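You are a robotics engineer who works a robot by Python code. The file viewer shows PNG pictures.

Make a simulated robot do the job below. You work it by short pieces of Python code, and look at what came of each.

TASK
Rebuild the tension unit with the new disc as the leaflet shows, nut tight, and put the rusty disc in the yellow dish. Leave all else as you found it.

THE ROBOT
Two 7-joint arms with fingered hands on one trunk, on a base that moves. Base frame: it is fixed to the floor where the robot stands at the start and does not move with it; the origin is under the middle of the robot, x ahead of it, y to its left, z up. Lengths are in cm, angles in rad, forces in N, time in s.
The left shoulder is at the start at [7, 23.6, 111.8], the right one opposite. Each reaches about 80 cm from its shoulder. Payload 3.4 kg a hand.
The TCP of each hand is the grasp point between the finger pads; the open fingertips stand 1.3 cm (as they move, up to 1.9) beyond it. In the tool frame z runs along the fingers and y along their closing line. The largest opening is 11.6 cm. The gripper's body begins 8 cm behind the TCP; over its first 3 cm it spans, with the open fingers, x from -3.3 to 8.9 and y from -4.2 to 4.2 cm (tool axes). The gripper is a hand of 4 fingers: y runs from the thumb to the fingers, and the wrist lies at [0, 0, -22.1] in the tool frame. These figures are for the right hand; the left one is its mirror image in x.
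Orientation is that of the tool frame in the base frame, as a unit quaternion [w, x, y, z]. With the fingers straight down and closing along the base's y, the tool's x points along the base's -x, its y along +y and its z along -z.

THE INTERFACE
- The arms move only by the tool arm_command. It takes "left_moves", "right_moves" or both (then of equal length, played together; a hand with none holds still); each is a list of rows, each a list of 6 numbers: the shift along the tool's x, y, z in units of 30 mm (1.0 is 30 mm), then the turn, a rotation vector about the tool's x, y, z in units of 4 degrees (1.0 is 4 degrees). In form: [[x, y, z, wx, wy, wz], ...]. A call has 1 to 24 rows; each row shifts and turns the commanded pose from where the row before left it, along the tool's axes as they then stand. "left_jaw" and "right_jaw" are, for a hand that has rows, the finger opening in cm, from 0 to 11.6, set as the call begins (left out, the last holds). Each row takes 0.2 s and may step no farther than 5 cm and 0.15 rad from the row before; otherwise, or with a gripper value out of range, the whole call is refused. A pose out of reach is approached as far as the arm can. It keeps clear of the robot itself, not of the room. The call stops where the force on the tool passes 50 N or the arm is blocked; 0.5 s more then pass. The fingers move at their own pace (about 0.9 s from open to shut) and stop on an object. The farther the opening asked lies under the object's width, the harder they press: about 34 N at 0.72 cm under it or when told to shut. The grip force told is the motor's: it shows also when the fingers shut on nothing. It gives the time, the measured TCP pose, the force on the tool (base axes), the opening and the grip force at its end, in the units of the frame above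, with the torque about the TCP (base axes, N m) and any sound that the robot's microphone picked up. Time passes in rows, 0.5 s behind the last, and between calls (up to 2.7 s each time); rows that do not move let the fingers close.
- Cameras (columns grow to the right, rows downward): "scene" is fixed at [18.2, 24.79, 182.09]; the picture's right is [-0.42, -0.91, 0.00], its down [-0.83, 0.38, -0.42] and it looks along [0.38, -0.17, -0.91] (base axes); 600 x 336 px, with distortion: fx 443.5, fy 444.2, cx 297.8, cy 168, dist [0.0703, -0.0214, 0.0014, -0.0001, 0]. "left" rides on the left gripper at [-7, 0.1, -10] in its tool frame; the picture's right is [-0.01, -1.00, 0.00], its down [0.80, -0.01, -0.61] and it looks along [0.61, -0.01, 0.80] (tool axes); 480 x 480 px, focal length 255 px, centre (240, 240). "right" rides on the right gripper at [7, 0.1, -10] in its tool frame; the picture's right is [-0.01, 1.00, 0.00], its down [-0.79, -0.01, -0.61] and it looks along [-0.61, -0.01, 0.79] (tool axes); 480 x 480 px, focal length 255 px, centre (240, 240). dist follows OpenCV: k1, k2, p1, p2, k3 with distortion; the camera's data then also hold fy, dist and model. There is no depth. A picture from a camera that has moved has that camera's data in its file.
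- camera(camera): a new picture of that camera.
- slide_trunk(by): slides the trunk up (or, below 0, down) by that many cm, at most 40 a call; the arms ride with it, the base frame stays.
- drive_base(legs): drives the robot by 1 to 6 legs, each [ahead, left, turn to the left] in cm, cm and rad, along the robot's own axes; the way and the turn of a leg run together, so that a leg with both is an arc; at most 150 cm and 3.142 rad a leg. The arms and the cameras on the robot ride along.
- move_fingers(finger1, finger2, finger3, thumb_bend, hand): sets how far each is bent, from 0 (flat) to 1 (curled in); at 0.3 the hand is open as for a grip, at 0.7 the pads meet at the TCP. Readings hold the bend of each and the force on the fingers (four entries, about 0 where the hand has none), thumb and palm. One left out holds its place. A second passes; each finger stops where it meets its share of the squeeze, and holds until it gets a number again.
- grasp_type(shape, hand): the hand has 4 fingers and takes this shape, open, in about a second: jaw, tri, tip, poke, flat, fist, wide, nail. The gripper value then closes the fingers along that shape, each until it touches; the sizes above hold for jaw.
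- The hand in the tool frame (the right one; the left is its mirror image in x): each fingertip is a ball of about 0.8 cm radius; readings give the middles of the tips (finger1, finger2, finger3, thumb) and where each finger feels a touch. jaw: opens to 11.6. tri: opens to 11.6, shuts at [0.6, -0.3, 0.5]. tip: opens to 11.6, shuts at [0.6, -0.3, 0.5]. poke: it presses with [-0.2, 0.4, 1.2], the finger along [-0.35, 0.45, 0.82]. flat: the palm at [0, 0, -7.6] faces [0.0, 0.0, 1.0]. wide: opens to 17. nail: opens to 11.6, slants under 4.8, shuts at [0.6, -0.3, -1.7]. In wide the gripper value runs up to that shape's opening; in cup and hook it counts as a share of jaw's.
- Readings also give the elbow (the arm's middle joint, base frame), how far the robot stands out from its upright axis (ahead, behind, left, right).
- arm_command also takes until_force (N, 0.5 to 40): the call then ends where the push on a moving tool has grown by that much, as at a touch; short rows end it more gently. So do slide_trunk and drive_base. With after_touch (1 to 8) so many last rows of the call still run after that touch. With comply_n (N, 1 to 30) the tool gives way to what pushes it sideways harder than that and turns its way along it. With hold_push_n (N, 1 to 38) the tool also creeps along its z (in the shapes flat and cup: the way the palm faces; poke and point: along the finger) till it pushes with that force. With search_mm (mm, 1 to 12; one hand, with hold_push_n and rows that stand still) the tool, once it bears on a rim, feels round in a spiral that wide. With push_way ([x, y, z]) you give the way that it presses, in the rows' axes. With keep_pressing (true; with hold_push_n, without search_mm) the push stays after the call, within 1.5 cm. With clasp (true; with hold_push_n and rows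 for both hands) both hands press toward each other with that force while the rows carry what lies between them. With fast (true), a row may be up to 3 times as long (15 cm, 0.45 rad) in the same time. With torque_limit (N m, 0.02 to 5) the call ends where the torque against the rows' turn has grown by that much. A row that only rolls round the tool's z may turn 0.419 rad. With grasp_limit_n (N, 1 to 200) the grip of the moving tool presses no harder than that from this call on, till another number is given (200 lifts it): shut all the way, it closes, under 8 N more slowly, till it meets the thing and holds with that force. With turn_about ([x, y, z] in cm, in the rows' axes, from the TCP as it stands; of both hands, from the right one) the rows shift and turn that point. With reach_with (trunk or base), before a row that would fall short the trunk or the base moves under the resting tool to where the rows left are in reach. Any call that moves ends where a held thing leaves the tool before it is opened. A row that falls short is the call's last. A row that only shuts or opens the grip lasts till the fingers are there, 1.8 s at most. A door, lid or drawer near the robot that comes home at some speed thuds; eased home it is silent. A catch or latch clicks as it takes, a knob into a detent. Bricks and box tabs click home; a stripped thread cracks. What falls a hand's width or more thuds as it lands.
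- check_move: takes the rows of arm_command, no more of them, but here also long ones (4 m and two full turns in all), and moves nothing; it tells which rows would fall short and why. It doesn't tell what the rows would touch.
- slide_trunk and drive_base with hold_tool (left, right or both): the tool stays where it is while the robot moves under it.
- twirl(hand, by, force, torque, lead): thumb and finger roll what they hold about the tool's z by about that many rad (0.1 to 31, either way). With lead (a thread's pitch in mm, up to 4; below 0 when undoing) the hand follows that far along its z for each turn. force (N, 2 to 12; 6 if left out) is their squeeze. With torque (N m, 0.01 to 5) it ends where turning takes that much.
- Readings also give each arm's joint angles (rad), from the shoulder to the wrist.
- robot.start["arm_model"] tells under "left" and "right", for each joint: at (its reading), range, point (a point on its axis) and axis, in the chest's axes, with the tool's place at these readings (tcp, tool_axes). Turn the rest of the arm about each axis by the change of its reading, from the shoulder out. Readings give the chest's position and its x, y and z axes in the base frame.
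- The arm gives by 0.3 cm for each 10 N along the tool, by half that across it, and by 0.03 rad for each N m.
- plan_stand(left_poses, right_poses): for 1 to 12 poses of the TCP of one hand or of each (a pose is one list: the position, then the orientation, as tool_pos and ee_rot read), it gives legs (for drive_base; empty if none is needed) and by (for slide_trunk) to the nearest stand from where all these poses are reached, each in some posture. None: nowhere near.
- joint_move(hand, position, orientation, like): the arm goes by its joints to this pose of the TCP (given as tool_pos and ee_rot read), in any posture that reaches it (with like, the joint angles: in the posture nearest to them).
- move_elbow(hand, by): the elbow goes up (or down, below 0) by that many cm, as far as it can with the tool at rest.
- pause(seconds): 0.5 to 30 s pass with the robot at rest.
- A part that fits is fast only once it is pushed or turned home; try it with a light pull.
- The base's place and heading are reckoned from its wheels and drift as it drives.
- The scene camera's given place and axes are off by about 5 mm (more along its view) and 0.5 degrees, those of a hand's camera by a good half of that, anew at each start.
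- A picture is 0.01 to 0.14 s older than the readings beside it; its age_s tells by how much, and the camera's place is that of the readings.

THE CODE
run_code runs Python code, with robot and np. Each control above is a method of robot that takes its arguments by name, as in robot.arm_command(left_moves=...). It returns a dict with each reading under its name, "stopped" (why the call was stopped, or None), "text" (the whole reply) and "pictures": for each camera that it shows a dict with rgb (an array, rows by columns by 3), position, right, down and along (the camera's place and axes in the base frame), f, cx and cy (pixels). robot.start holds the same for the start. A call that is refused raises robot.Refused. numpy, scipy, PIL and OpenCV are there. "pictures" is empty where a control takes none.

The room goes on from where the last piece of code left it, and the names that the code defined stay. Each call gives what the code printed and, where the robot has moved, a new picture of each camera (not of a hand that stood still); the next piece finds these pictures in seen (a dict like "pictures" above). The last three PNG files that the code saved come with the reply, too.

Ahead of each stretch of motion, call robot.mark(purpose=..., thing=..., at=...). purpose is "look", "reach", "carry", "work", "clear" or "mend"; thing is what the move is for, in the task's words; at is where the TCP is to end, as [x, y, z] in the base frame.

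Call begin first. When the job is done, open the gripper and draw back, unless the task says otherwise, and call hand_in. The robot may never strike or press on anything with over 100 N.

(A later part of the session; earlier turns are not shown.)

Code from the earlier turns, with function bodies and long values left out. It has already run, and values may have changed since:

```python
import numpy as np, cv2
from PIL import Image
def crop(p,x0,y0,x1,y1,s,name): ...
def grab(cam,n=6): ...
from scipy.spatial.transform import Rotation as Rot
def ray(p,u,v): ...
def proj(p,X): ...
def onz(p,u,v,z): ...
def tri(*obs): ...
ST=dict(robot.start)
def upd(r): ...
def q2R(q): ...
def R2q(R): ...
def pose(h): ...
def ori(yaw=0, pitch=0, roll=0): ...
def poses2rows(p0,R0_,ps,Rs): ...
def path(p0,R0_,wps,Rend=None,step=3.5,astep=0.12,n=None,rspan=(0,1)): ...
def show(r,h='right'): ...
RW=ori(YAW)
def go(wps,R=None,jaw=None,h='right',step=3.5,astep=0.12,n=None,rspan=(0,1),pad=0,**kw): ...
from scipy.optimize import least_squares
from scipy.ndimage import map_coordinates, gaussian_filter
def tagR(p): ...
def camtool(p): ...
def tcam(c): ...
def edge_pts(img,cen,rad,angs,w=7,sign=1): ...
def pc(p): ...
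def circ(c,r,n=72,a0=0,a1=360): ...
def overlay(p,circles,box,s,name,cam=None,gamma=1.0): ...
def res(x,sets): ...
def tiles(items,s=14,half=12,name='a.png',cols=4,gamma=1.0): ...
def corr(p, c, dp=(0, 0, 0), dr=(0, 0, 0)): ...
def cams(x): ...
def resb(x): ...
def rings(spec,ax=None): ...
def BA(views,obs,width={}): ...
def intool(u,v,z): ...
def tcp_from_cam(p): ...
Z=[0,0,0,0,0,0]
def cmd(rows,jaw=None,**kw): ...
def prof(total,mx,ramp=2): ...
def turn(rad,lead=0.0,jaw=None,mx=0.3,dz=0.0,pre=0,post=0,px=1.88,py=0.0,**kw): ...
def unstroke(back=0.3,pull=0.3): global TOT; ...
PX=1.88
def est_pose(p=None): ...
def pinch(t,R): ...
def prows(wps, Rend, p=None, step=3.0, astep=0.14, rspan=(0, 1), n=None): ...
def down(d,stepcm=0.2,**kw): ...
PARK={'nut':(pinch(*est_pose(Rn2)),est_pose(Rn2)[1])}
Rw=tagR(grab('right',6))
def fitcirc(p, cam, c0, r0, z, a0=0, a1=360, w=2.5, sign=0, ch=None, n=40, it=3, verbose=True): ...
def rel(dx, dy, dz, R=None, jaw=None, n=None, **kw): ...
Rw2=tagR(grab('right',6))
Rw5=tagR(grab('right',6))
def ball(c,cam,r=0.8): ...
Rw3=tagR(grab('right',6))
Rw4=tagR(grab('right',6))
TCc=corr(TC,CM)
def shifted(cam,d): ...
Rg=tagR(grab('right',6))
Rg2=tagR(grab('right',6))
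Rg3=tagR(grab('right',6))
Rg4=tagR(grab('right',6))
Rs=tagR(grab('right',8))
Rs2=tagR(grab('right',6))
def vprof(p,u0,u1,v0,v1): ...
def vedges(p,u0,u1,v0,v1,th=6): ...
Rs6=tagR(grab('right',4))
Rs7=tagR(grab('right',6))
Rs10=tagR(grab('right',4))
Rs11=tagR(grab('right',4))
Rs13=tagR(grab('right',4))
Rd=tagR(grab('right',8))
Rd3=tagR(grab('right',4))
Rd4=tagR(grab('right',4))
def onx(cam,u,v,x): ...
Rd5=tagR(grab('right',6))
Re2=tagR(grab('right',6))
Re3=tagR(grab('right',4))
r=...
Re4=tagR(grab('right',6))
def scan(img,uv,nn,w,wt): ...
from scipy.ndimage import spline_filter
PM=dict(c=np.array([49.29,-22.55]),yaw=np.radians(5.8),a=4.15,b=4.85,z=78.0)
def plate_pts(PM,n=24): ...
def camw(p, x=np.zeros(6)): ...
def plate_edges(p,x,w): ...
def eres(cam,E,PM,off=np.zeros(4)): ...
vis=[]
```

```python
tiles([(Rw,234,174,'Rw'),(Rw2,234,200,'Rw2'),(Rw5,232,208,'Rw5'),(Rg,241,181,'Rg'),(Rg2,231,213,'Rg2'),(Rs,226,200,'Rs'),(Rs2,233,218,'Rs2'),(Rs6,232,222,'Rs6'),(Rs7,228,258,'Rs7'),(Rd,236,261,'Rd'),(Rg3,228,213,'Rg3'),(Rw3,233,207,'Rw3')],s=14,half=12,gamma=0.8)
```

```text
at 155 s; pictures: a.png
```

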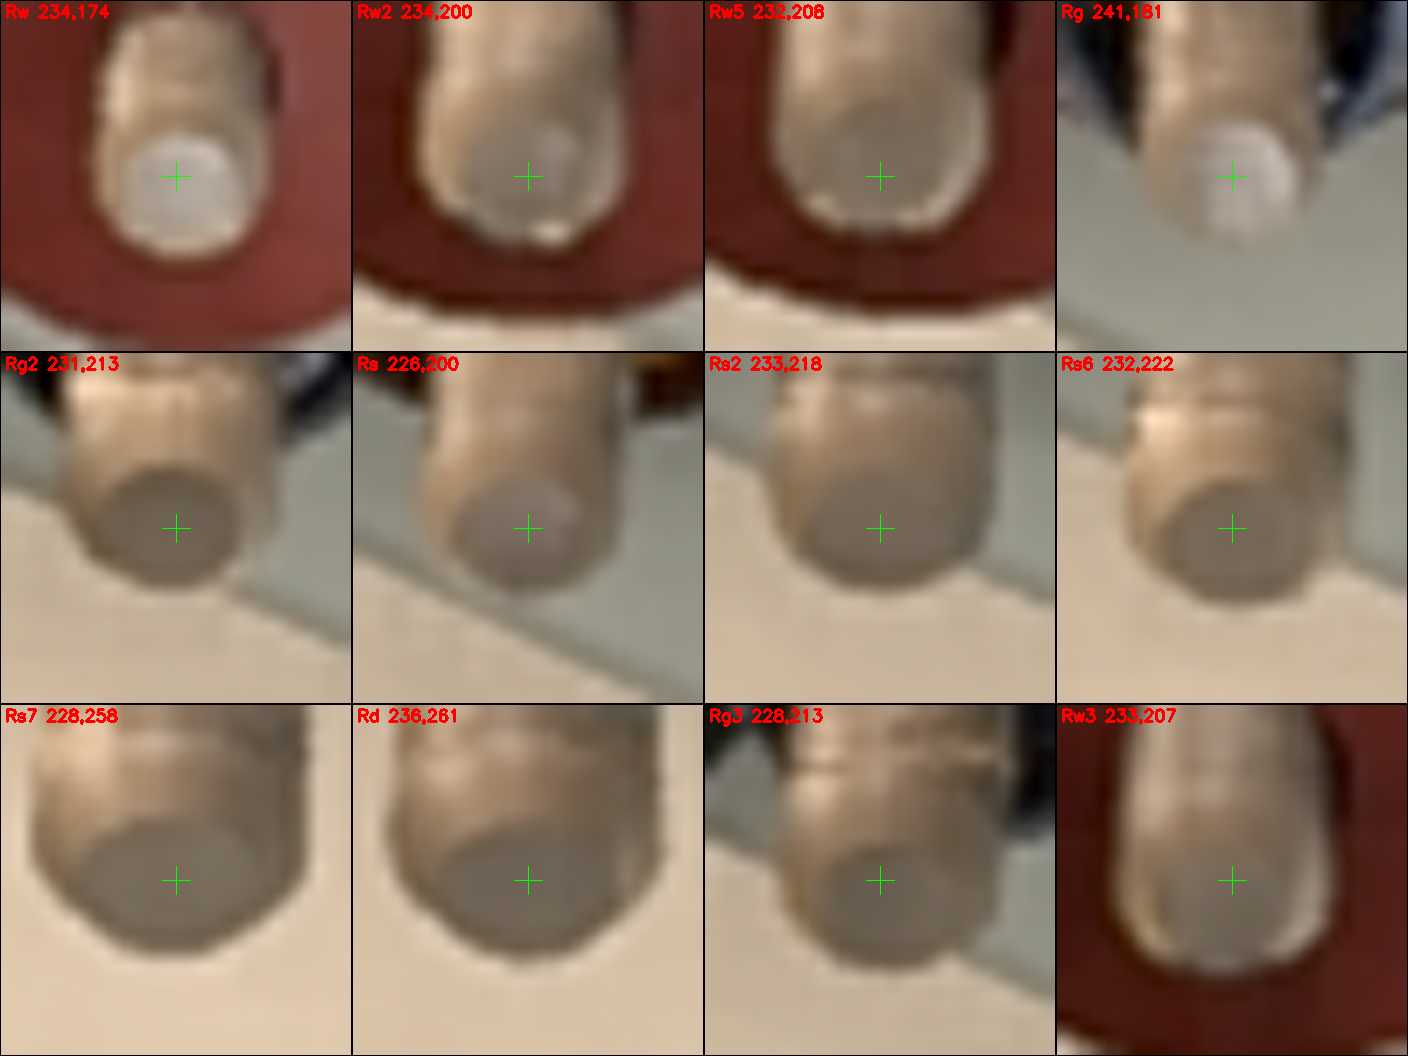

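```python
def plate_edges(p,x,w):
    rgb=p['rgb'].astype(float); lum=rgb.mean(2); ch=(rgb[...,0]-0.5*(rgb[...,1]+rgb[...,2]))/(lum+10)*100
    imc=spline_filter(gaussian_filter(ch,0.7)); iml=spline_filter(gaussian_filter(lum,0.6)); cam=camw(p,x)[0]; E=[]
    for k,X,nrm in plate_pts(PM,36):
        uv=proj(cam,X)[0]
        if not(8<uv[0]<471 and 8<uv[1]<471): continue
        tan=np.cross([0,0,1],nrm); d=proj(cam,X+0.01*tan)[0]-uv; nn=np.array([d[1],-d[0]]); nn/=np.linalg.norm(nn)
        if nn@(proj(cam,X+0.01*nrm)[0]-uv)<0: nn=-nn
        def px(s): q=np.round(uv+s*nn).astype(int); return lum[q[1],q[0]],ch[q[1],q[0]],rgb[q[1],q[0]]
        li,ci,pi=px(-6); lo,co,po=px(6)
        if not(-3<ci<9 and li>70 and co>9 and lo>85): continue
        q=scan(iml,uv,nn,w,6) if k in(1,3) else scan(imc,uv,nn,w,0.8)
        if q is not None: E.append((k,q))
    return E
TIPS=[(Rw,234.4,175.3),(Rw2,233.7,200.4),(Rw5,232.0,207.4),(Rg,241.1,181.3),(Rg2,230.7,213.0),(Rs,225.6,200.7),(Rs2,233.1,218.1),(Rs6,232.3,223.0),(Rs7,227.6,258.5),(Rd,235.8,261.7),(Rg3,228.6,214.9),(Rw3,232.5,209.0)]
EE=[plate_edges(p,np.zeros(6),4) for p,_,_ in TIPS]; print([[sum(k==j for k,_ in E) for j in range(4)] for E in EE])
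SIG=np.r_[[.05]*3,[.0012]*3]
def mk(g): return dict(c=g[:2],yaw=g[2],a=g[3],b=g[4],z=g[5])
def fj(v):
    P_=mk(v); T=v[6:9]; out=[]
    for i,((p,u,w),E) in enumerate(zip(TIPS,EE)):
        x=v[9+6*i:15+6*i]; cam=camw(p,x)[0]
        out+= [x/SIG, eres(cam,E,P_)/0.05, (proj(cam,T)[0]-[u,w])/0.3]
    return np.concatenate(out)
s=least_squares(fj,np.r_[PM['c'],PM['yaw'],PM['a'],PM['b'],PM['z'],49.29,-22.55,85.37,np.zeros(6*len(TIPS))],loss='soft_l1')
PM=mk(s.x); TIP=s.x[6:9].copy(); sd=np.sqrt(np.diag(np.linalg.inv(s.jac.T@s.jac))); print(PM,TIP,sd[:9].round(3))
def locate(p,verbose=True):
    x=np.zeros(6)
    for w in(5,3):
        E=plate_edges(p,x,w)
        s=least_squares(lambda x:np.r_[x/SIG,eres(camw(p,x)[0],E,PM)/0.05],x,loss='soft_l1'); x=s.x
    cam,t,R=camw(p,x); T=R.inv().apply(TIP-t); ax=R.inv().apply([0,0,-1])
    if verbose: print('edges',[sum(k==j for k,_ in E) for j in range(4)],'corr',x.round(3),'tcp',t.round(2),'tip in tool',T.round(3),'axis',ax.round(4))
    return T,ax,cam,t,R
for p,u,v in TIPS:
    T,ax,cam,t,R=locate(p,False); print((proj(cam,TIP)[0]-[u,v]).round(2),T.round(2))
for p in(Rd3,Rd4,Rd5,Rs10,Rs11,Rw4,Rg4): locate(p)
```

```text
[[17, 13, 0, 22], [26, 7, 0, 22], [23, 6, 0, 22], [20, 23, 0, 21], [18, 12, 0, 22], [22, 13, 0, 22], [31, 14, 0, 22], [11, 12, 0, 18], [19, 7, 0, 20], [5, 7, 0, 21], [13, 8, 0, 21], [23, 3, 0, 21]]
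code73:27: RuntimeWarning: invalid value encountered in sqrt
  PM=mk(s.x); TIP=s.x[6:9].copy(); sd=np.sqrt(np.diag(np.linalg.inv(s.jac.T@s.jac))); print(PM,TIP,sd[:9].round(3))
{'c': array([ 49.38407691, -22.59006356]), 'yaw': np.float64(0.10643578313039044), 'a': np.float64(4.18489643712817), 'b': np.float64(4.989973066379097), 'z': np.float64(78.05506681125796)} [ 49.35568757 -22.47797497  85.33463925] [  nan   nan 0.001 0.051   nan 0.198 0.058 0.038 0.114]
[ 0.21 -0.17] [1.76 0.04 2.26]
[ 0.32 -0.18] [ 1.68  0.05 -0.13]
[ 0.08 -0.06] [ 1.69 -0.01 -0.72]
[-0.25  0.11] [1.79 0.34 1.46]
[-0.14 -0.12] [ 1.86 -0.05 -1.4 ]
[-0.12  0.39] [ 1.8  -0.28 -0.41]
[0.3  0.06] [ 1.89  0.07 -1.82]
[-0.34  0.14] [ 1.83  0.02 -2.06]
[ 0.1  -0.51] [ 1.89 -0.05 -3.95]
[-0.19  0.54] [ 1.8   0.17 -4.03]
[ 0.29 -0.35] [ 1.89 -0.1  -1.57]
[0.01 0.17] [ 1.62  0.   -0.73]
edges [22, 6, 0, 21] corr [-0.004  0.048  0.041  0.     0.    -0.   ] tcp [ 50.79 -21.3   79.65] tip in tool [ 1.845 -0.112 -5.686] axis [2.1e-03 1.0e-04 1.0e+00]
edges [19, 2, 0, 21] corr [-0.01   0.013  0.017  0.     0.    -0.   ] tcp [ 50.78 -21.36  80.83] tip in tool [ 1.807 -0.072 -4.504] axis [0.0019 0.0012 1.    ]
edges [10, 0, 0, 23] corr [ 0.015 -0.047 -0.015 -0.    -0.     0.   ] tcp [ 50.68 -21.45  85.5 ] tip in tool [ 1.674 -0.05   0.163] axis [1.8e-03 8.0e-04 1.0e+00]
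edges [24, 7, 0, 19] corr [ 0.024  0.099 -0.016  0.     0.     0.   ] tcp [ 50.79 -21.43  81.65] tip in tool [ 1.791 -0.029 -3.681] axis [-0.0036  0.0065  1.    ]
edges [22, 0, 0, 26] corr [ 0.029 -0.021 -0.009 -0.    -0.     0.   ] tcp [ 50.87 -21.37  85.28] tip in tool [ 1.875 -0.007 -0.05 ] axis [-0.0039  0.006   1.    ]
edges [22, 0, 0, 21] corr [-0.063 -0.021 -0.006 -0.     0.     0.   ] tcp [ 50.82 -21.44  86.85] tip in tool [1.798 0.009 1.513] axis [ 0.0017 -0.0046  1.    ]
edges [26, 2, 0, 23] corr [-0.041 -0.038 -0.001 -0.     0.     0.   ] tcp [ 50.83 -21.35  87.75] tip in tool [ 1.843 -0.026  2.43 ] axis [-0.0053  0.0078  1.    ]
at 155 s; pictures: none, as the robot has not moved
```

```python
def plate_edges(p,x,w):
    rgb=p['rgb'].astype(float); lum=rgb.mean(2); ch=(rgb[...,0]-0.5*(rgb[...,1]+rgb[...,2]))/(lum+10)*100
    imc=spline_filter(gaussian_filter(ch,0.7)); iml=spline_filter(gaussian_filter(lum,0.6)); cam=camw(p,x)[0]; E=[]
    for k,X,nrm in plate_pts(PM,36):
        uv=proj(cam,X)[0]
        if not(8<uv[0]<471 and 8<uv[1]<471): continue
        tan=np.cross([0,0,1],nrm); d=proj(cam,X+0.01*tan)[0]-uv; nn=np.array([d[1],-d[0]]); nn/=np.linalg.norm(nn)
        if nn@(proj(cam,X+0.01*nrm)[0]-uv)<0: nn=-nn
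        def px(s): q=np.round(uv+s*nn).astype(int); return lum[q[1],q[0]],ch[q[1],q[0]]
        li,ci=px(-6); lo,co=px(6)
        if k in(0,2):
            if uv[1]>168: continue
        elif not(-3<ci<9 and li>70 and co>9 and lo>85): continue
        q=scan(iml,uv,nn,w,6) if k in(1,3) else scan(imc,uv,nn,w,0.8)
        if q is not None: E.append((k,q))
    return E
PM['c']=np.array([49.33,-22.5]); PM['b']=4.87
EE=[plate_edges(p,np.zeros(6),5) for p,_,_ in TIPS]
s=least_squares(fj,np.r_[PM['c'],PM['yaw'],PM['a'],PM['b'],PM['z'],49.29,-22.55,85.37,np.zeros(6*len(TIPS))],loss='soft_l1')
PM=mk(s.x); TIP=s.x[6:9].copy(); print(PM,TIP)
print([(proj(locate(p,False)[2],TIP)[0]-[u,v]).round(1).tolist() for p,u,v in TIPS])
for p in(Rd3,Rd4,Rd5): locate(p)
for z in(-1.5,-1.4,-1.3): print(z,intool(231.9,212.5,z),intool(230.4,212.1,z))
q=pinch(*est_pose(Re4))
rows=prows([q+[-0.3,-0.3,1.8],[63,-9,85],[51,-21,86.6],[TIP[0],TIP[1],85.5],[TIP[0],TIP[1],84.8]],RW,p=Re4,step=2.8)
r=cmd(rows)
Re5=tagR(grab('right',8)); T,ax,cam,t,R=locate(Re5)
overlay(Re5,[circ(T,0.19,20)],(180,130,290,265),8,'a.png',cam=TCc,gamma=0.8);
```

```text
{'c': array([ 49.29174923, -22.52061165]), 'yaw': np.float64(0.10718080865727694), 'a': np.float64(4.105659328066589), 'b': np.float64(4.777341463191244), 'z': np.float64(78.36227351472124)} [ 49.2810855  -22.52398448  85.4900611 ]
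[[0.2, -0.2], [0.2, -0.1], [0.1, -0.1], [-0.1, 0.1], [-0.3, -0.1], [0.2, 0.3], [0.4, 0.0], [-0.3, 0.2], [-0.2, -0.3], [0.2, 0.1], [-0.0, -0.2], [-0.1, 0.2]]
edges [36, 7, 28, 21] corr [-0.003  0.061  0.119  0.    -0.    -0.   ] tcp [ 50.8  -21.28  79.73] tip in tool [ 1.94  -0.115 -5.765] axis [2.4e-03 2.0e-04 1.0e+00]
edges [36, 2, 31, 21] corr [-0.009  0.01   0.09   0.     0.    -0.   ] tcp [ 50.79 -21.36  80.91] tip in tool [ 1.893 -0.063 -4.586] axis [0.002  0.0012 1.    ]
edges [36, 0, 36, 23] corr [ 0.016 -0.036 -0.053 -0.    -0.     0.   ] tcp [ 50.68 -21.44  85.46] tip in tool [ 1.768 -0.053 -0.03 ] axis [1.8e-03 9.0e-04 1.0e+00]
-1.5 [ 1.92876135  0.00551509 -1.5       ] [ 1.94623079 -0.04839701 -1.5       ]
-1.4 [ 1.86822724e+00  1.13009273e-03 -1.40000000e+00] [ 1.88591617 -0.05345937 -1.4       ]
-1.3 [ 1.80769313 -0.00325491 -1.3       ] [ 1.82560155 -0.05852173 -1.3       ]
t 159.3 stopped None pos [50.73, -21.34, 84.86] q [-0.001, -0.308, 0.951, 0.002] F [1.2, 0.2, -0.1] T [0.02, 0.03, 0.01] w 2.47 gf 6.0 ff [6.4, 0.0, 0.1, 0.0, 6.4, 0.1]
    ["right joints allow a turn about the tool's z of: [1.047, -4.887]"]
edges [36, 0, 36, 22] corr [-0.023 -0.036  0.003 -0.     0.    -0.   ] tcp [ 50.67 -21.42  84.82] tip in tool [ 1.767 -0.079 -0.667] axis [-5.e-04 -3.e-03  1.e+00]
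at 159 s; pictures: scene, right, a.png
```

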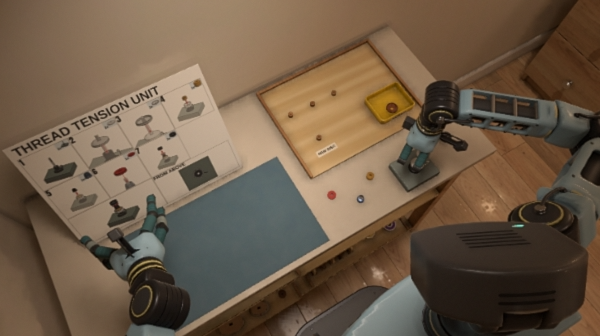

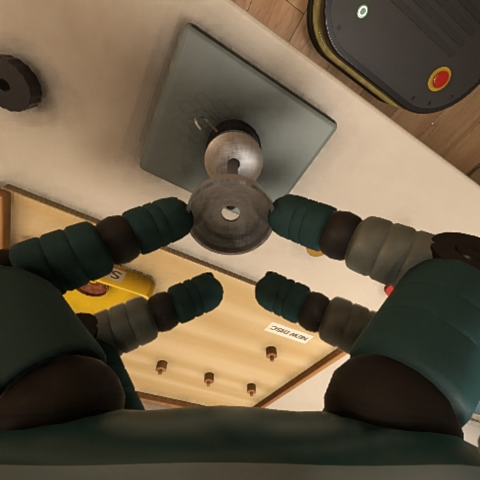

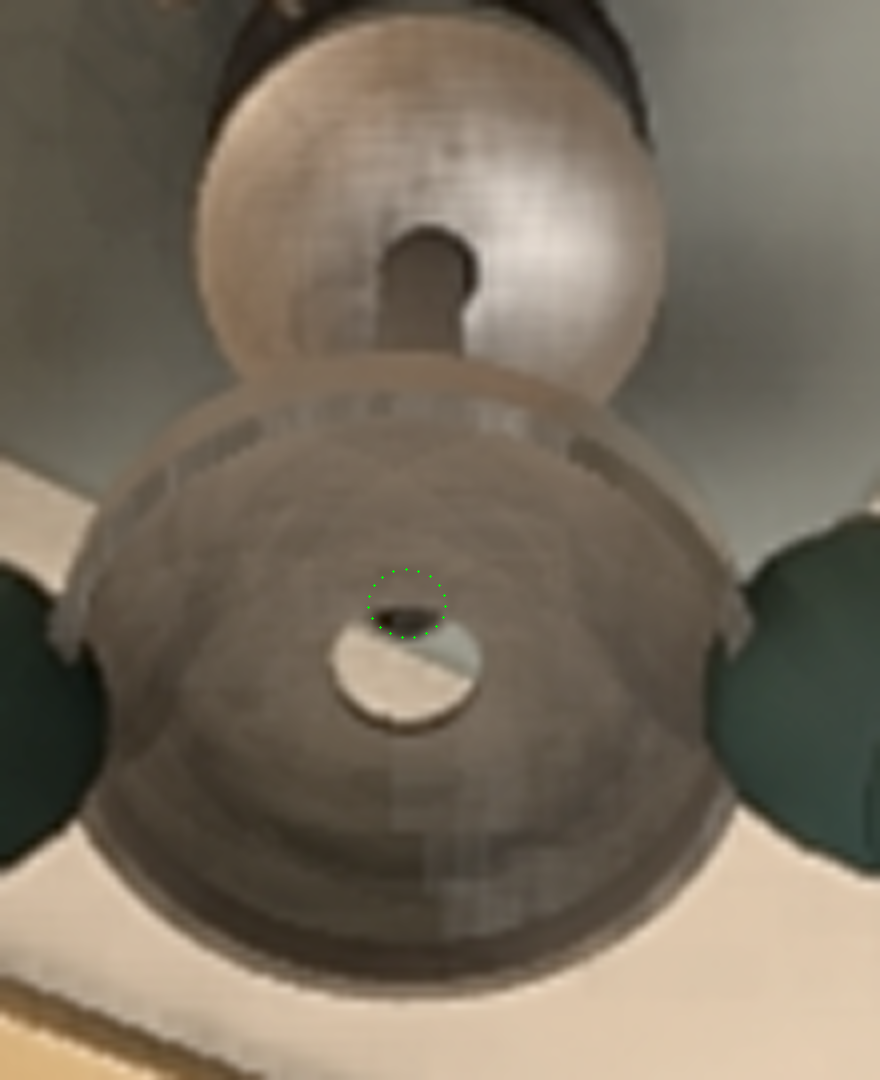

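```python
HOLE=intool(230.1,212.6,-1.45); print(HOLE)
d=T-HOLE
r=cmd([[d[0]/3*0.6,d[1]/3*0.6,0.07,0,0,0],[d[0]/3*0.4,d[1]/3*0.4,0.06,0,0,0]])
Re6=tagR(grab('right',8)); T,ax,cam,t,R=locate(Re6); print('off',(T-HOLE).round(3))
overlay(Re6,[circ(T,0.19,20),circ(HOLE,0.33,24)],(205,190,255,235),16,'a.png',cam=TCc,gamma=0.8);
```

```text
[ 1.89497147 -0.06261296 -1.45      ]
t 160.1 stopped None pos [50.75, -21.22, 84.5] q [-0.001, -0.308, 0.951, 0.002] F [-0.9, -0.1, 0.0] T [0.02, 0.01, -0.01] w 2.47 gf 6.0 ff [6.4, 0.0, 0.1, 0.0, 6.4, 0.0]
    ["right joints allow a turn about the tool's z of: [1.047, -4.887]"]
edges [36, 0, 36, 22] corr [ 0.036  0.005  0.03   0.    -0.    -0.   ] tcp [ 50.83 -21.26  84.5 ] tip in tool [ 1.994 -0.116 -0.995] axis [-2.0e-04 -3.1e-03  1.0e+00]
off [ 0.099 -0.053  0.455]
at 160 s; pictures: scene, right, a.png
```

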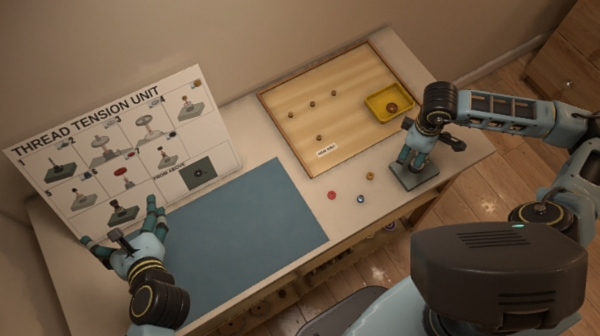

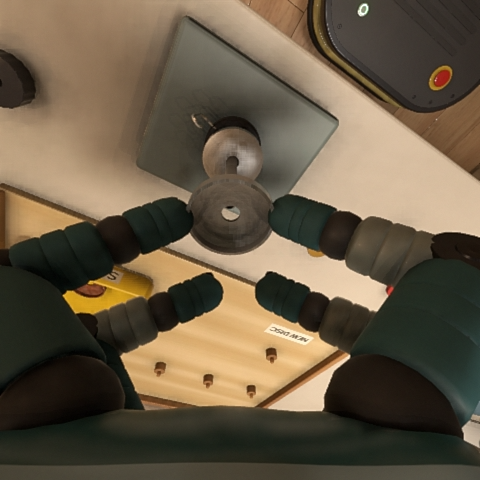

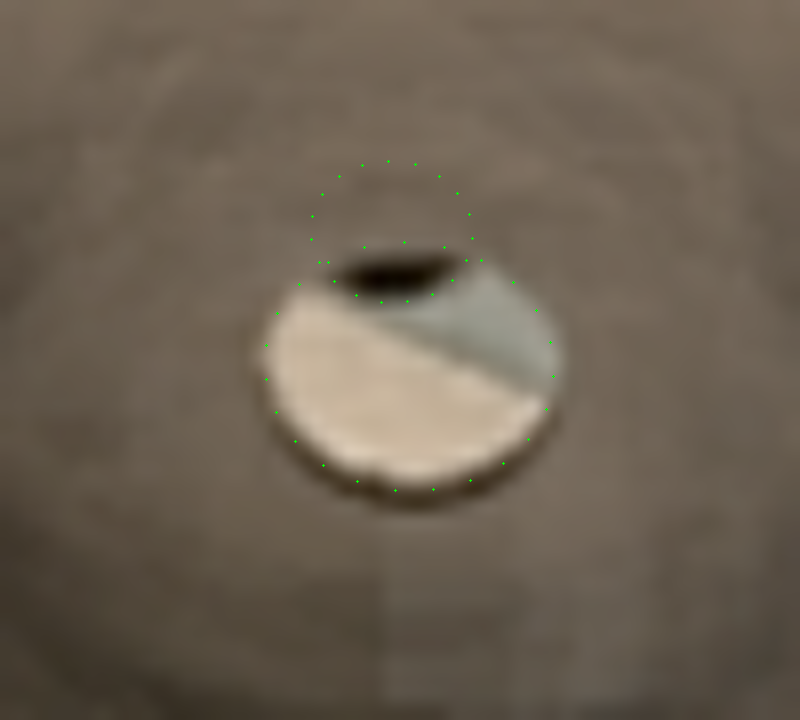

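```python
r=cmd([[0.03/3,-0.012/3,0.045,0,0,0],[0,0,0.04,0,0,0]],until_force=1.8)
Re7=tagR(grab('right',8)); T,ax,cam,t,R=locate(Re7); print('off',(T-HOLE).round(3))
overlay(Re7,[circ(T,0.19,20),circ(HOLE,0.33,24)],(205,190,255,235),16,'a.png',cam=TCc,gamma=0.8);
```

```text
t 160.8 stopped None pos [50.86, -21.31, 84.26] q [-0.001, -0.308, 0.951, 0.002] F [-0.4, 0.6, -0.6] T [0.02, -0.02, -0.04] w 2.47 gf 6.2 ff [6.4, 0.1, 0.0, 0.0, 6.4, 0.0]
    ["right joints allow a turn about the tool's z of: [1.047, -4.887]"]
edges [36, 0, 36, 21] corr [-0.042  0.045 -0.02   0.     0.    -0.   ] tcp [ 50.8  -21.29  84.23] tip in tool [ 1.951 -0.107 -1.258] axis [-8.0e-04 -3.5e-03  1.0e+00]
off [ 0.056 -0.044  0.192]
at 161 s; pictures: scene, a.png
```

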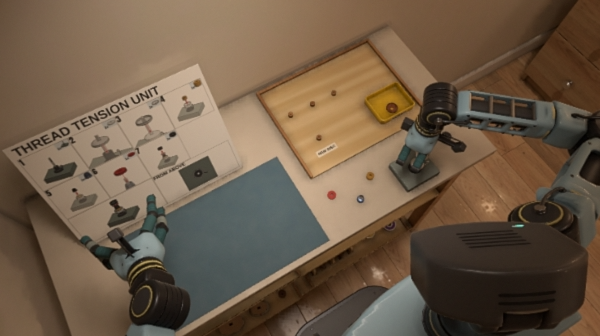

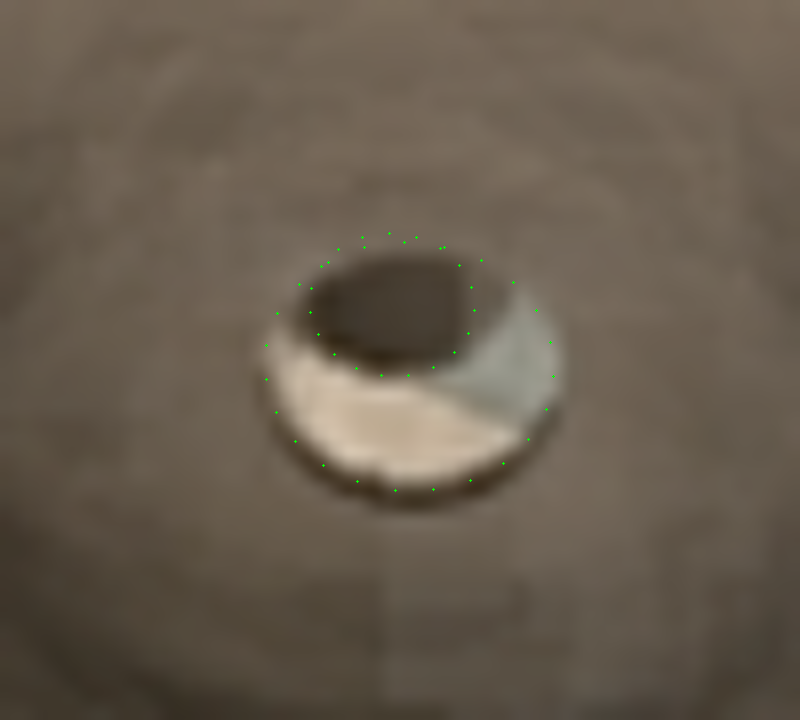

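```python
r=cmd([[0.025/3,-0.02/3,0.04,0,0,0]]+[[0,0,0.05,0,0,0]]*6,until_force=3); print(r['right_fingertips'],r.get('right_touch'))
Re8=tagR(grab('right',6)); T,ax,cam,t,R=locate(Re8); print('off',(T-HOLE).round(3))
overlay(Re8,[circ(T,0.19,20),circ(HOLE,0.33,24)],(175,150,290,270),8,'a.png',cam=TCc,gamma=0.8);
```

```text
t 162.6 stopped None pos [50.84, -21.21, 83.13] q [-0.001, -0.308, 0.951, 0.003] F [-0.8, -1.5, 0.8] T [0.01, 0.0, -0.01] w 2.45 gf 6.4 ff [7.4, 0.1, 0.0, 0.0, 6.9, 0.0]
    ["right joints allow a turn about the tool's z of: [1.047, -4.887]"]
[[1.9, 2.13, -1.7], [-1.89, 1.71, -2.06], [-1.87, -1.31, -1.97], [1.86, -2.21, -1.74]] [[1.83, 1.52, -1.74], None, None, [1.95, -1.58, -1.81]]
edges [36, 0, 36, 19] corr [ 0.048 -0.06   0.113 -0.    -0.    -0.   ] tcp [ 50.86 -21.29  83.27] tip in tool [ 1.998 -0.065 -2.224] axis [-3.0e-04 -4.2e-03  1.0e+00]
off [ 0.103 -0.002 -0.774]
at 163 s; pictures: scene, right, a.png
```

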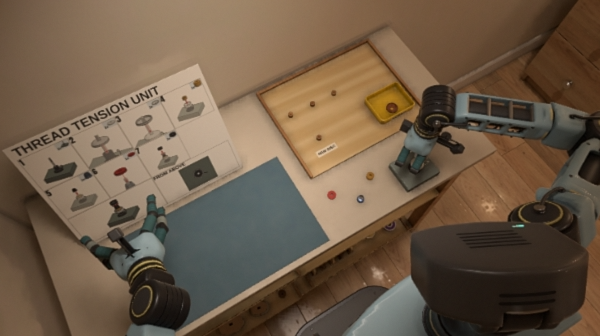

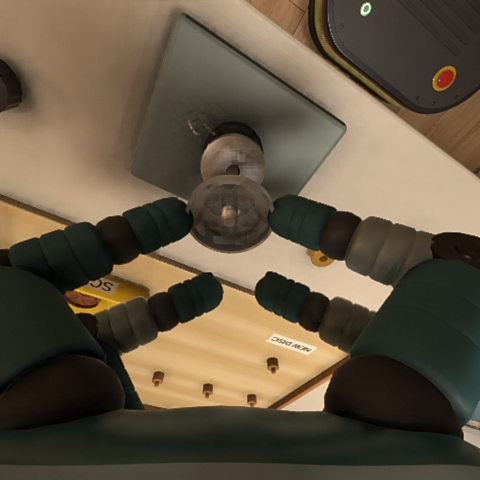

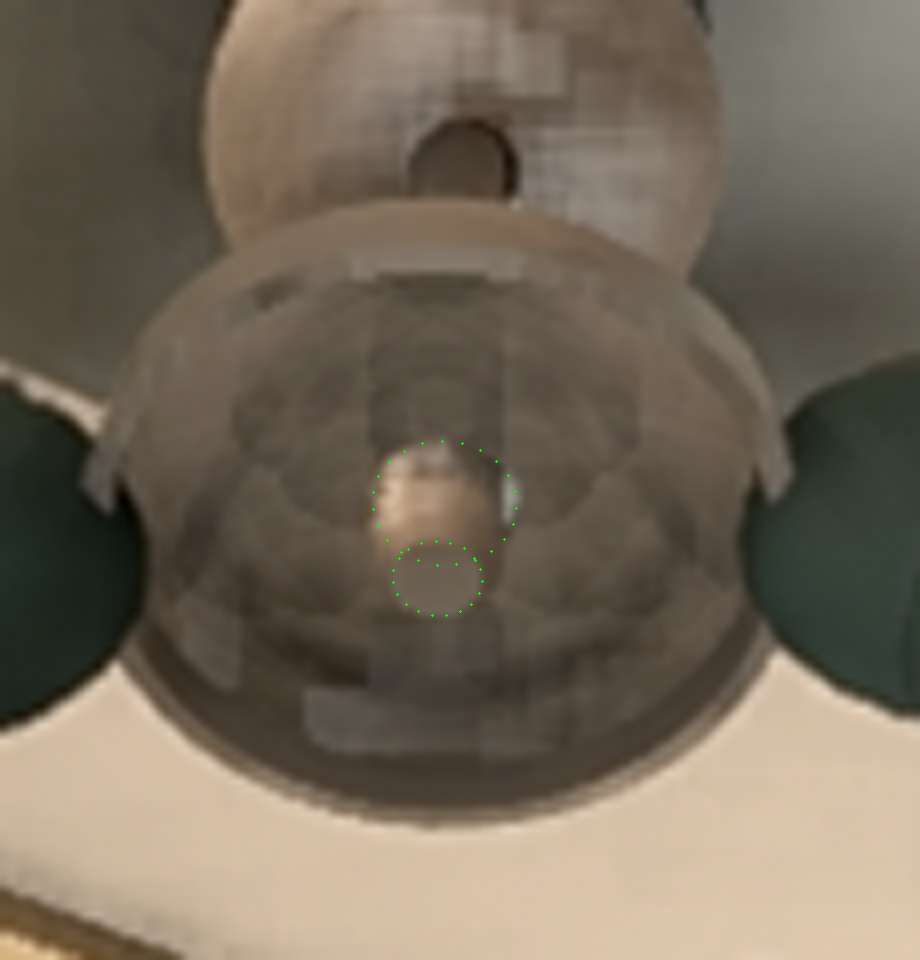

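```python
r=cmd([[0.04/3,0,0.1,0,0,0]]+[[0,0,0.15,0,0,0]]*6+[[0,0,0.06,0,0,0]]*5,until_force=3.5); print(r['right_fingertips'],r.get('right_touch'))
Re9=tagR(grab('right',6)); T,ax,cam,t,R=locate(Re9)
tiles([(Rd3,232,200,'rusty'),(Re9,232,200,'new')],s=6,half=66,gamma=0.6,name='a.png',cols=2)
```

```text
t 165.6 stopped stopped in row 12 (right hand): the force on the tool changed by as much as was asked; the commanded pose now lies on the row's line, as far along as the tool got pos [50.72, -21.31, 79.68] q [0.001, -0.307, 0.952, -0.001] F [0.6, -0.1, 0.7] T [0.03, 0.04, 0.0] w 2.49 gf 6.0 ff [6.6, 0.0, 0.0, 0.0, 6.8, 0.1]
    ["right joints allow a turn about the tool's z of: [1.047, -4.887]", "stopped in row 12 (right hand): the force on the tool changed by as much as was asked; the commanded pose now lies on the row's line, as far along as the tool got"]
[[1.9, 2.13, -1.7], [-1.89, 1.71, -2.06], [-1.87, -1.31, -1.97], [1.86, -2.21, -1.74]] [[1.79, 1.47, -1.73], None, None, [1.91, -1.62, -1.81]]
edges [36, 6, 28, 21] corr [ 0.011  0.094  0.047  0.    -0.    -0.   ] tcp [ 50.81 -21.3   79.76] tip in tool [ 1.947 -0.124 -5.737] axis [0.0016 0.0039 1.    ]
at 166 s; pictures: scene, right, a.png
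```

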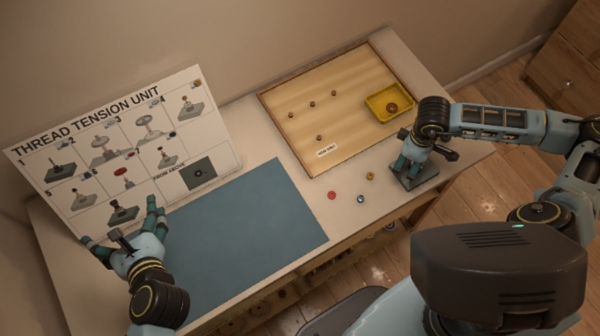

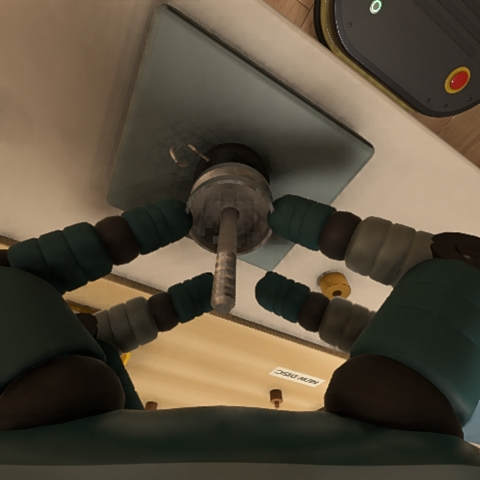

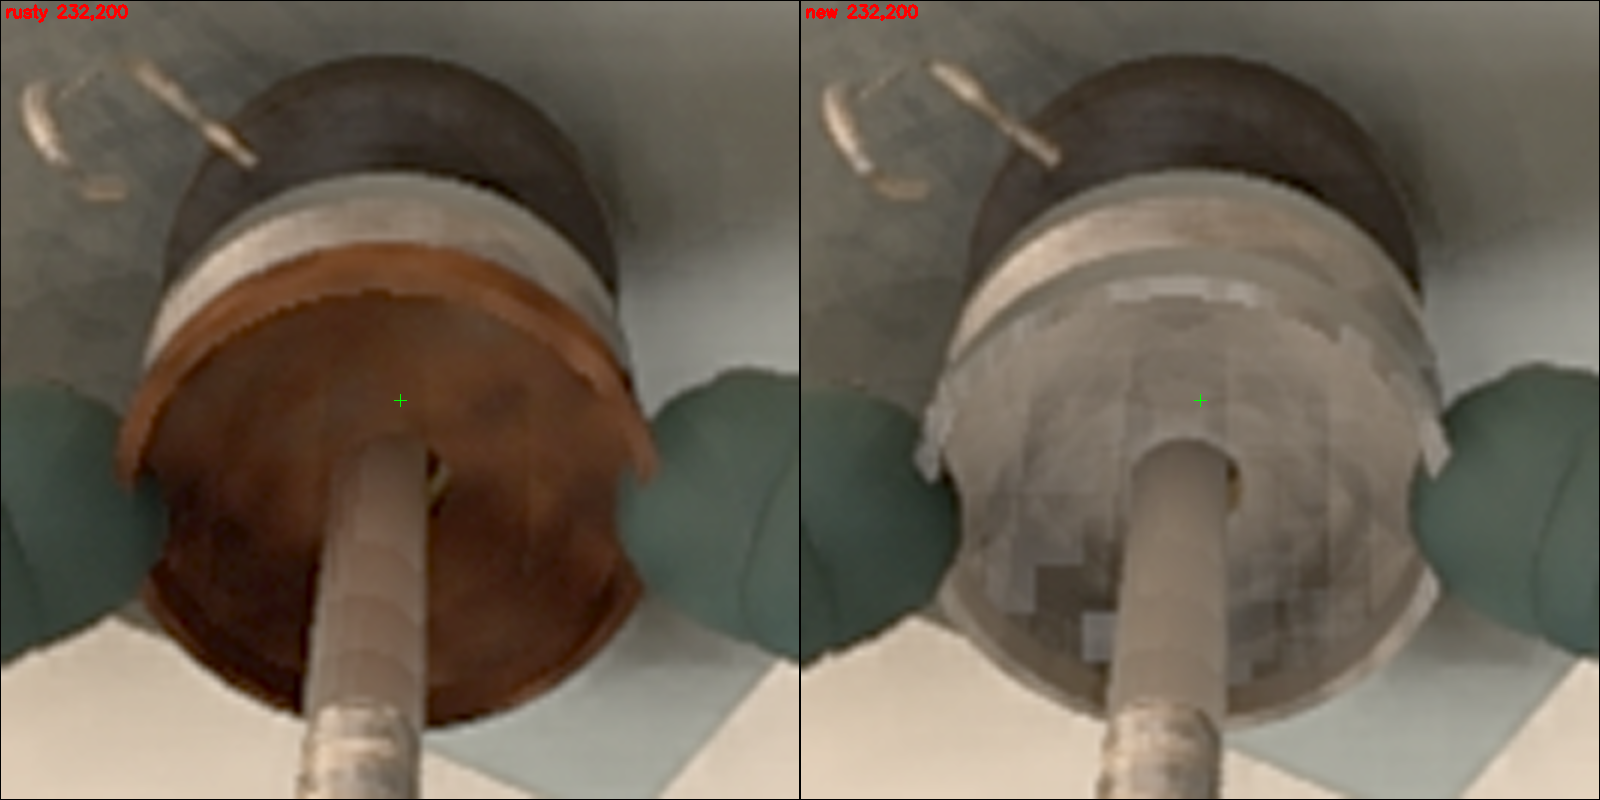

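```python
robot.mark(purpose='clear',thing='new disc',at=[50.8,-21.3,85.5])
r=cmd([Z],jaw=3.7)
Re10=tagR(grab('right',6)); q=pinch(*est_pose(Re10))
S_=PARK['spacer'][0]
robot.mark(purpose='reach',thing='brass spacer',at=[53.9,-10.4,75.6])
rows=prows([q+[0,0,3],q+[0,0.1,5.8],[50.3,-19,85.8],[52.3,-12.2,81],[S_[0],S_[1],76.9]],RW,p=Re10)
r=cmd(rows)
Rf=tagR(grab('right',6)); t,_=est_pose(Rf); print(pinch(*est_pose(Rf)))
cc,rr=fitcirc(Rf,TCc,[PX,0],0.98,t[2]-77.08,0,360,w=6,ch=[-1,0,1.5],n=60)
a=overlay(Rf,[circ(cc,rr,50)],(180,140,290,240),7,None,cam=TCc,gamma=0.7); b=overlay(Re10,[],(175,155,285,255),7,None,gamma=0.7)
Image.fromarray(np.hstack([a,b])).save('a.png')
```

```text
t 167.1 stopped None pos [50.83, -21.33, 79.62] q [0.002, -0.307, 0.952, -0.001] F [-0.8, 0.3, -0.6] T [-0.01, -0.01, -0.02] w 3.62 gf 0.0 ff [0.1, 0.0, 0.0, 0.0, 0.1, 0.0]
    ["right joints allow a turn about the tool's z of: [1.047, -4.887]"]
t 170.2 stopped None pos [53.88, -10.13, 77.0] q [0.0, -0.312, 0.95, 0.002] F [-0.5, 0.6, 0.2] T [0.0, 0.0, -0.02] w 3.62 gf 0.0 ff [0.0, 0.0, 0.0, 0.0, 0.0, 0.0]
    ["right joints allow a turn about the tool's z of: [1.222, -5.061]"]
[ 52.44183941 -11.31309482  76.99395438]
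circle z -0.0848212795500558 c [ 1.989 -0.198] r 0.987 rms 0.02
at 170 s; pictures: scene, right, a.png
```

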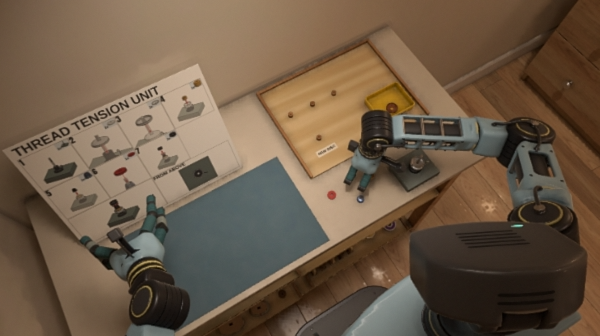

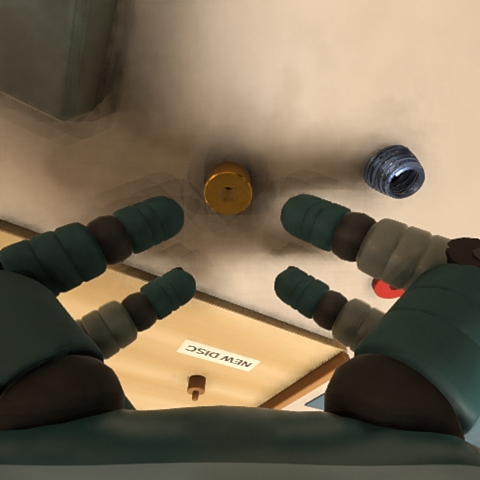

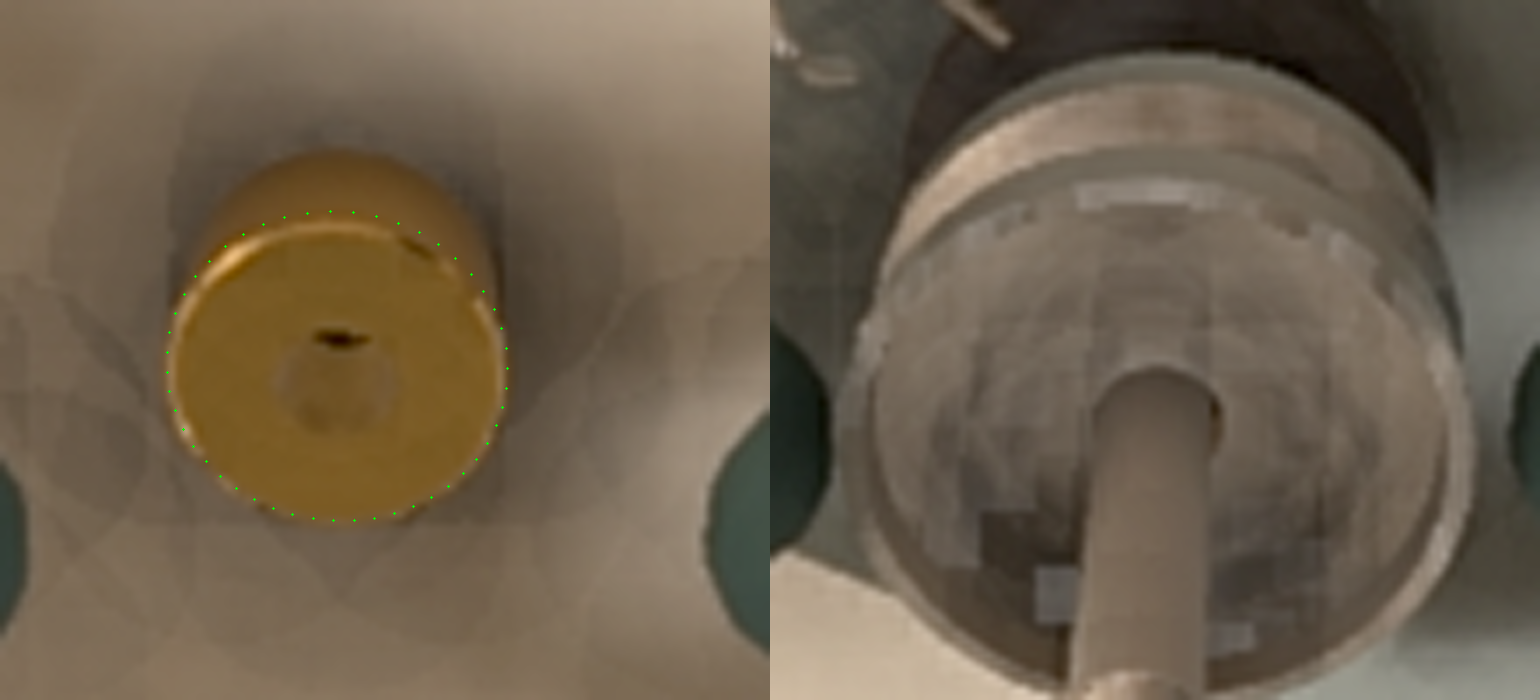

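```python
r=rel(0.04,-0.14,t[2]-75.6,jaw=2.6)
Rf2=tagR(grab('right',6)); t,_=est_pose(Rf2); print(pinch(*est_pose(Rf2)))
tiles([(Rs13,232,205,'release'),(Rf2,232,205,'now')],s=7,half=52,gamma=0.6,name='a.png',cols=2)
```

```text
t 171.1 stopped None pos [53.8, -10.44, 75.64] q [0.0, -0.312, 0.95, 0.002] F [-0.1, 0.2, 0.0] T [0.02, 0.02, -0.03] w 2.52 gf 0.1 ff [0.1, 0.1, 0.0, 0.1, 0.0, 0.0]
    ["right joints allow a turn about the tool's z of: [1.396, -5.061]"]
[ 52.34974259 -11.54107993  75.63449965]
at 171 s; pictures: scene, right, a.png
```

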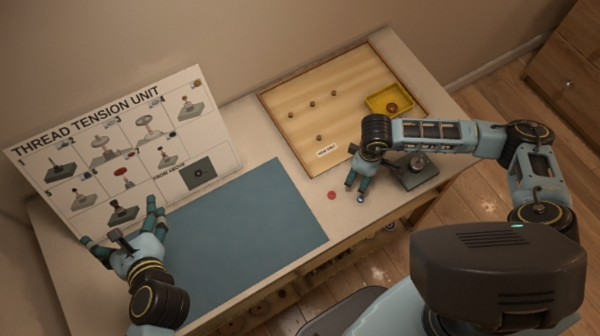

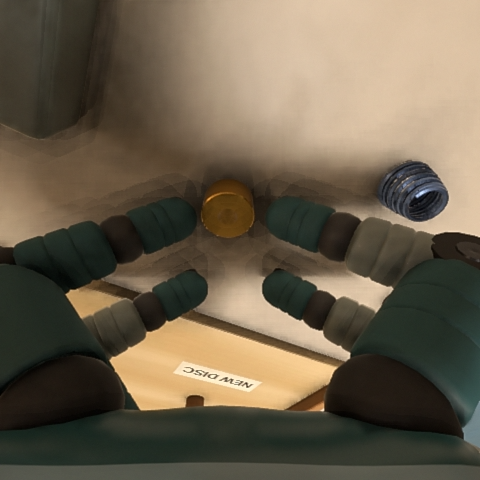

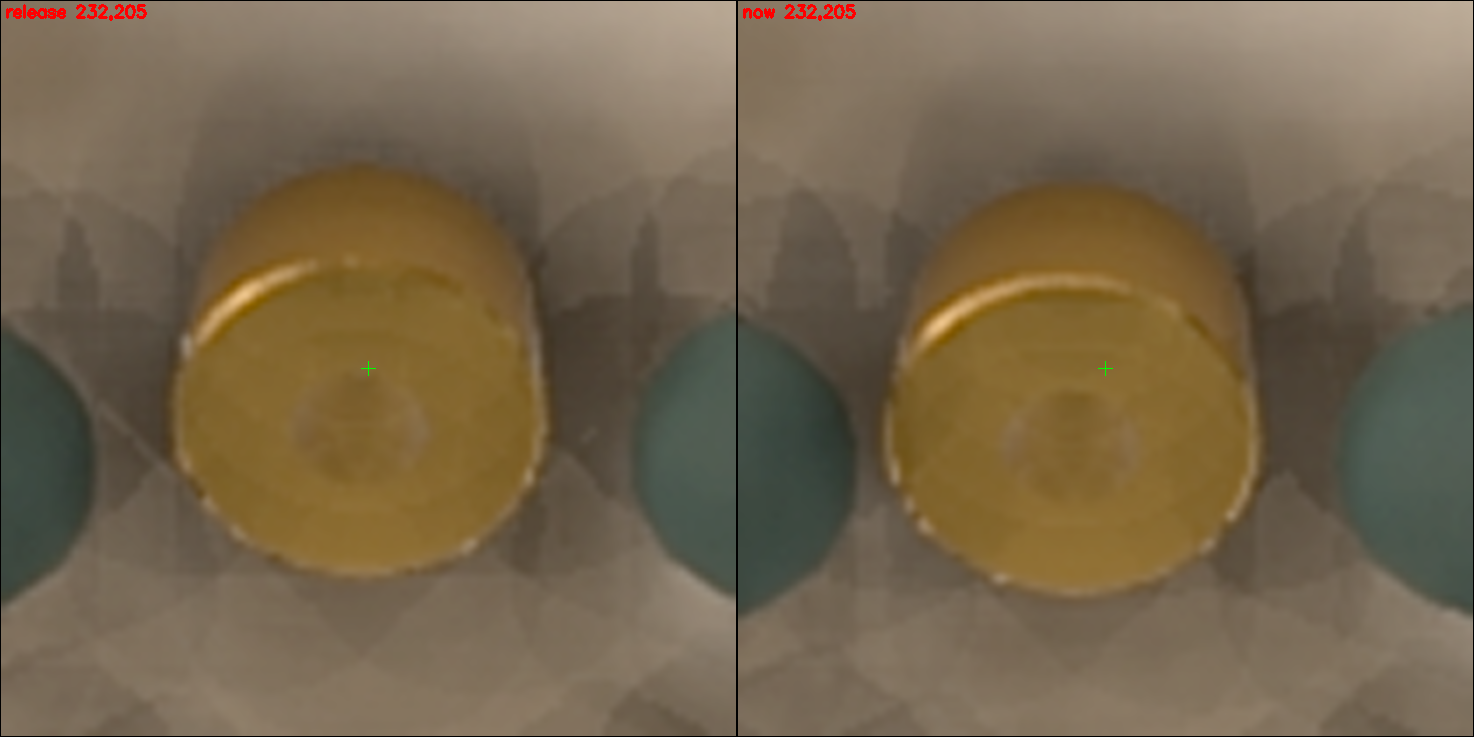

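```python
r=cmd([[-0.02/3,-0.06/3,0,0,0,0]]+[Z]*5,jaw=0,grasp_limit_n=5); print(r['right_fingertips'],r.get('right_touch'))
Rf3=tagR(grab('right',3))
robot.mark(purpose='carry',thing='brass spacer',at=[50.8,-21.4,80.7])
r=cmd([[0,0,-0.1,0,0,0],[0,0,-0.2,0,0,0],[0,0,-0.15,0,0,0]]); print(r['right_fingertips'],r.get('right_touch'))
Rf4=tagR(grab('right',6)); print(pinch(*est_pose(Rf4)))
tiles([(Rs11,232,205,'before'),(Rf3,232,205,'shut'),(Rf4,232,205,'lifted')],s=6,half=44,gamma=0.6,name='a.png',cols=3)
```

```text
t 172.9 stopped None pos [53.8, -10.35, 75.54] q [0.0, -0.312, 0.95, 0.002] F [0.6, 1.0, -0.2] T [0.01, 0.02, -0.01] w 0.92 gf 4.4 ff [4.2, 0.0, 0.1, 0.1, 4.3, 0.0]
    ["right joints allow a turn about the tool's z of: [1.396, -5.061]"]
[[1.94, 1.57, -1.75], [-1.9, 0.59, -1.9], [-1.91, -0.57, -1.93], [1.91, -1.5, -1.83]] [[1.92, 0.99, -1.65], None, None, [1.94, -0.92, -1.57]]
t 174.0 stopped None pos [53.91, -10.35, 76.87] q [0.0, -0.312, 0.95, 0.002] F [-0.1, 0.2, 0.0] T [0.02, 0.02, -0.01] w 0.91 gf 4.7 ff [3.9, 0.0, 0.0, 0.0, 4.1, 0.1]
    ["right joints allow a turn about the tool's z of: [1.222, -5.061]"]
[[1.94, 1.57, -1.75], [-1.9, 0.59, -1.9], [-1.91, -0.57, -1.93], [1.92, -1.56, -1.67]] [[1.97, 1.03, -1.49], None, None, [1.9, -0.88, -1.65]]
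[ 52.46353548 -11.49796806  76.90705415]
at 174 s; pictures: scene, right, a.png
```

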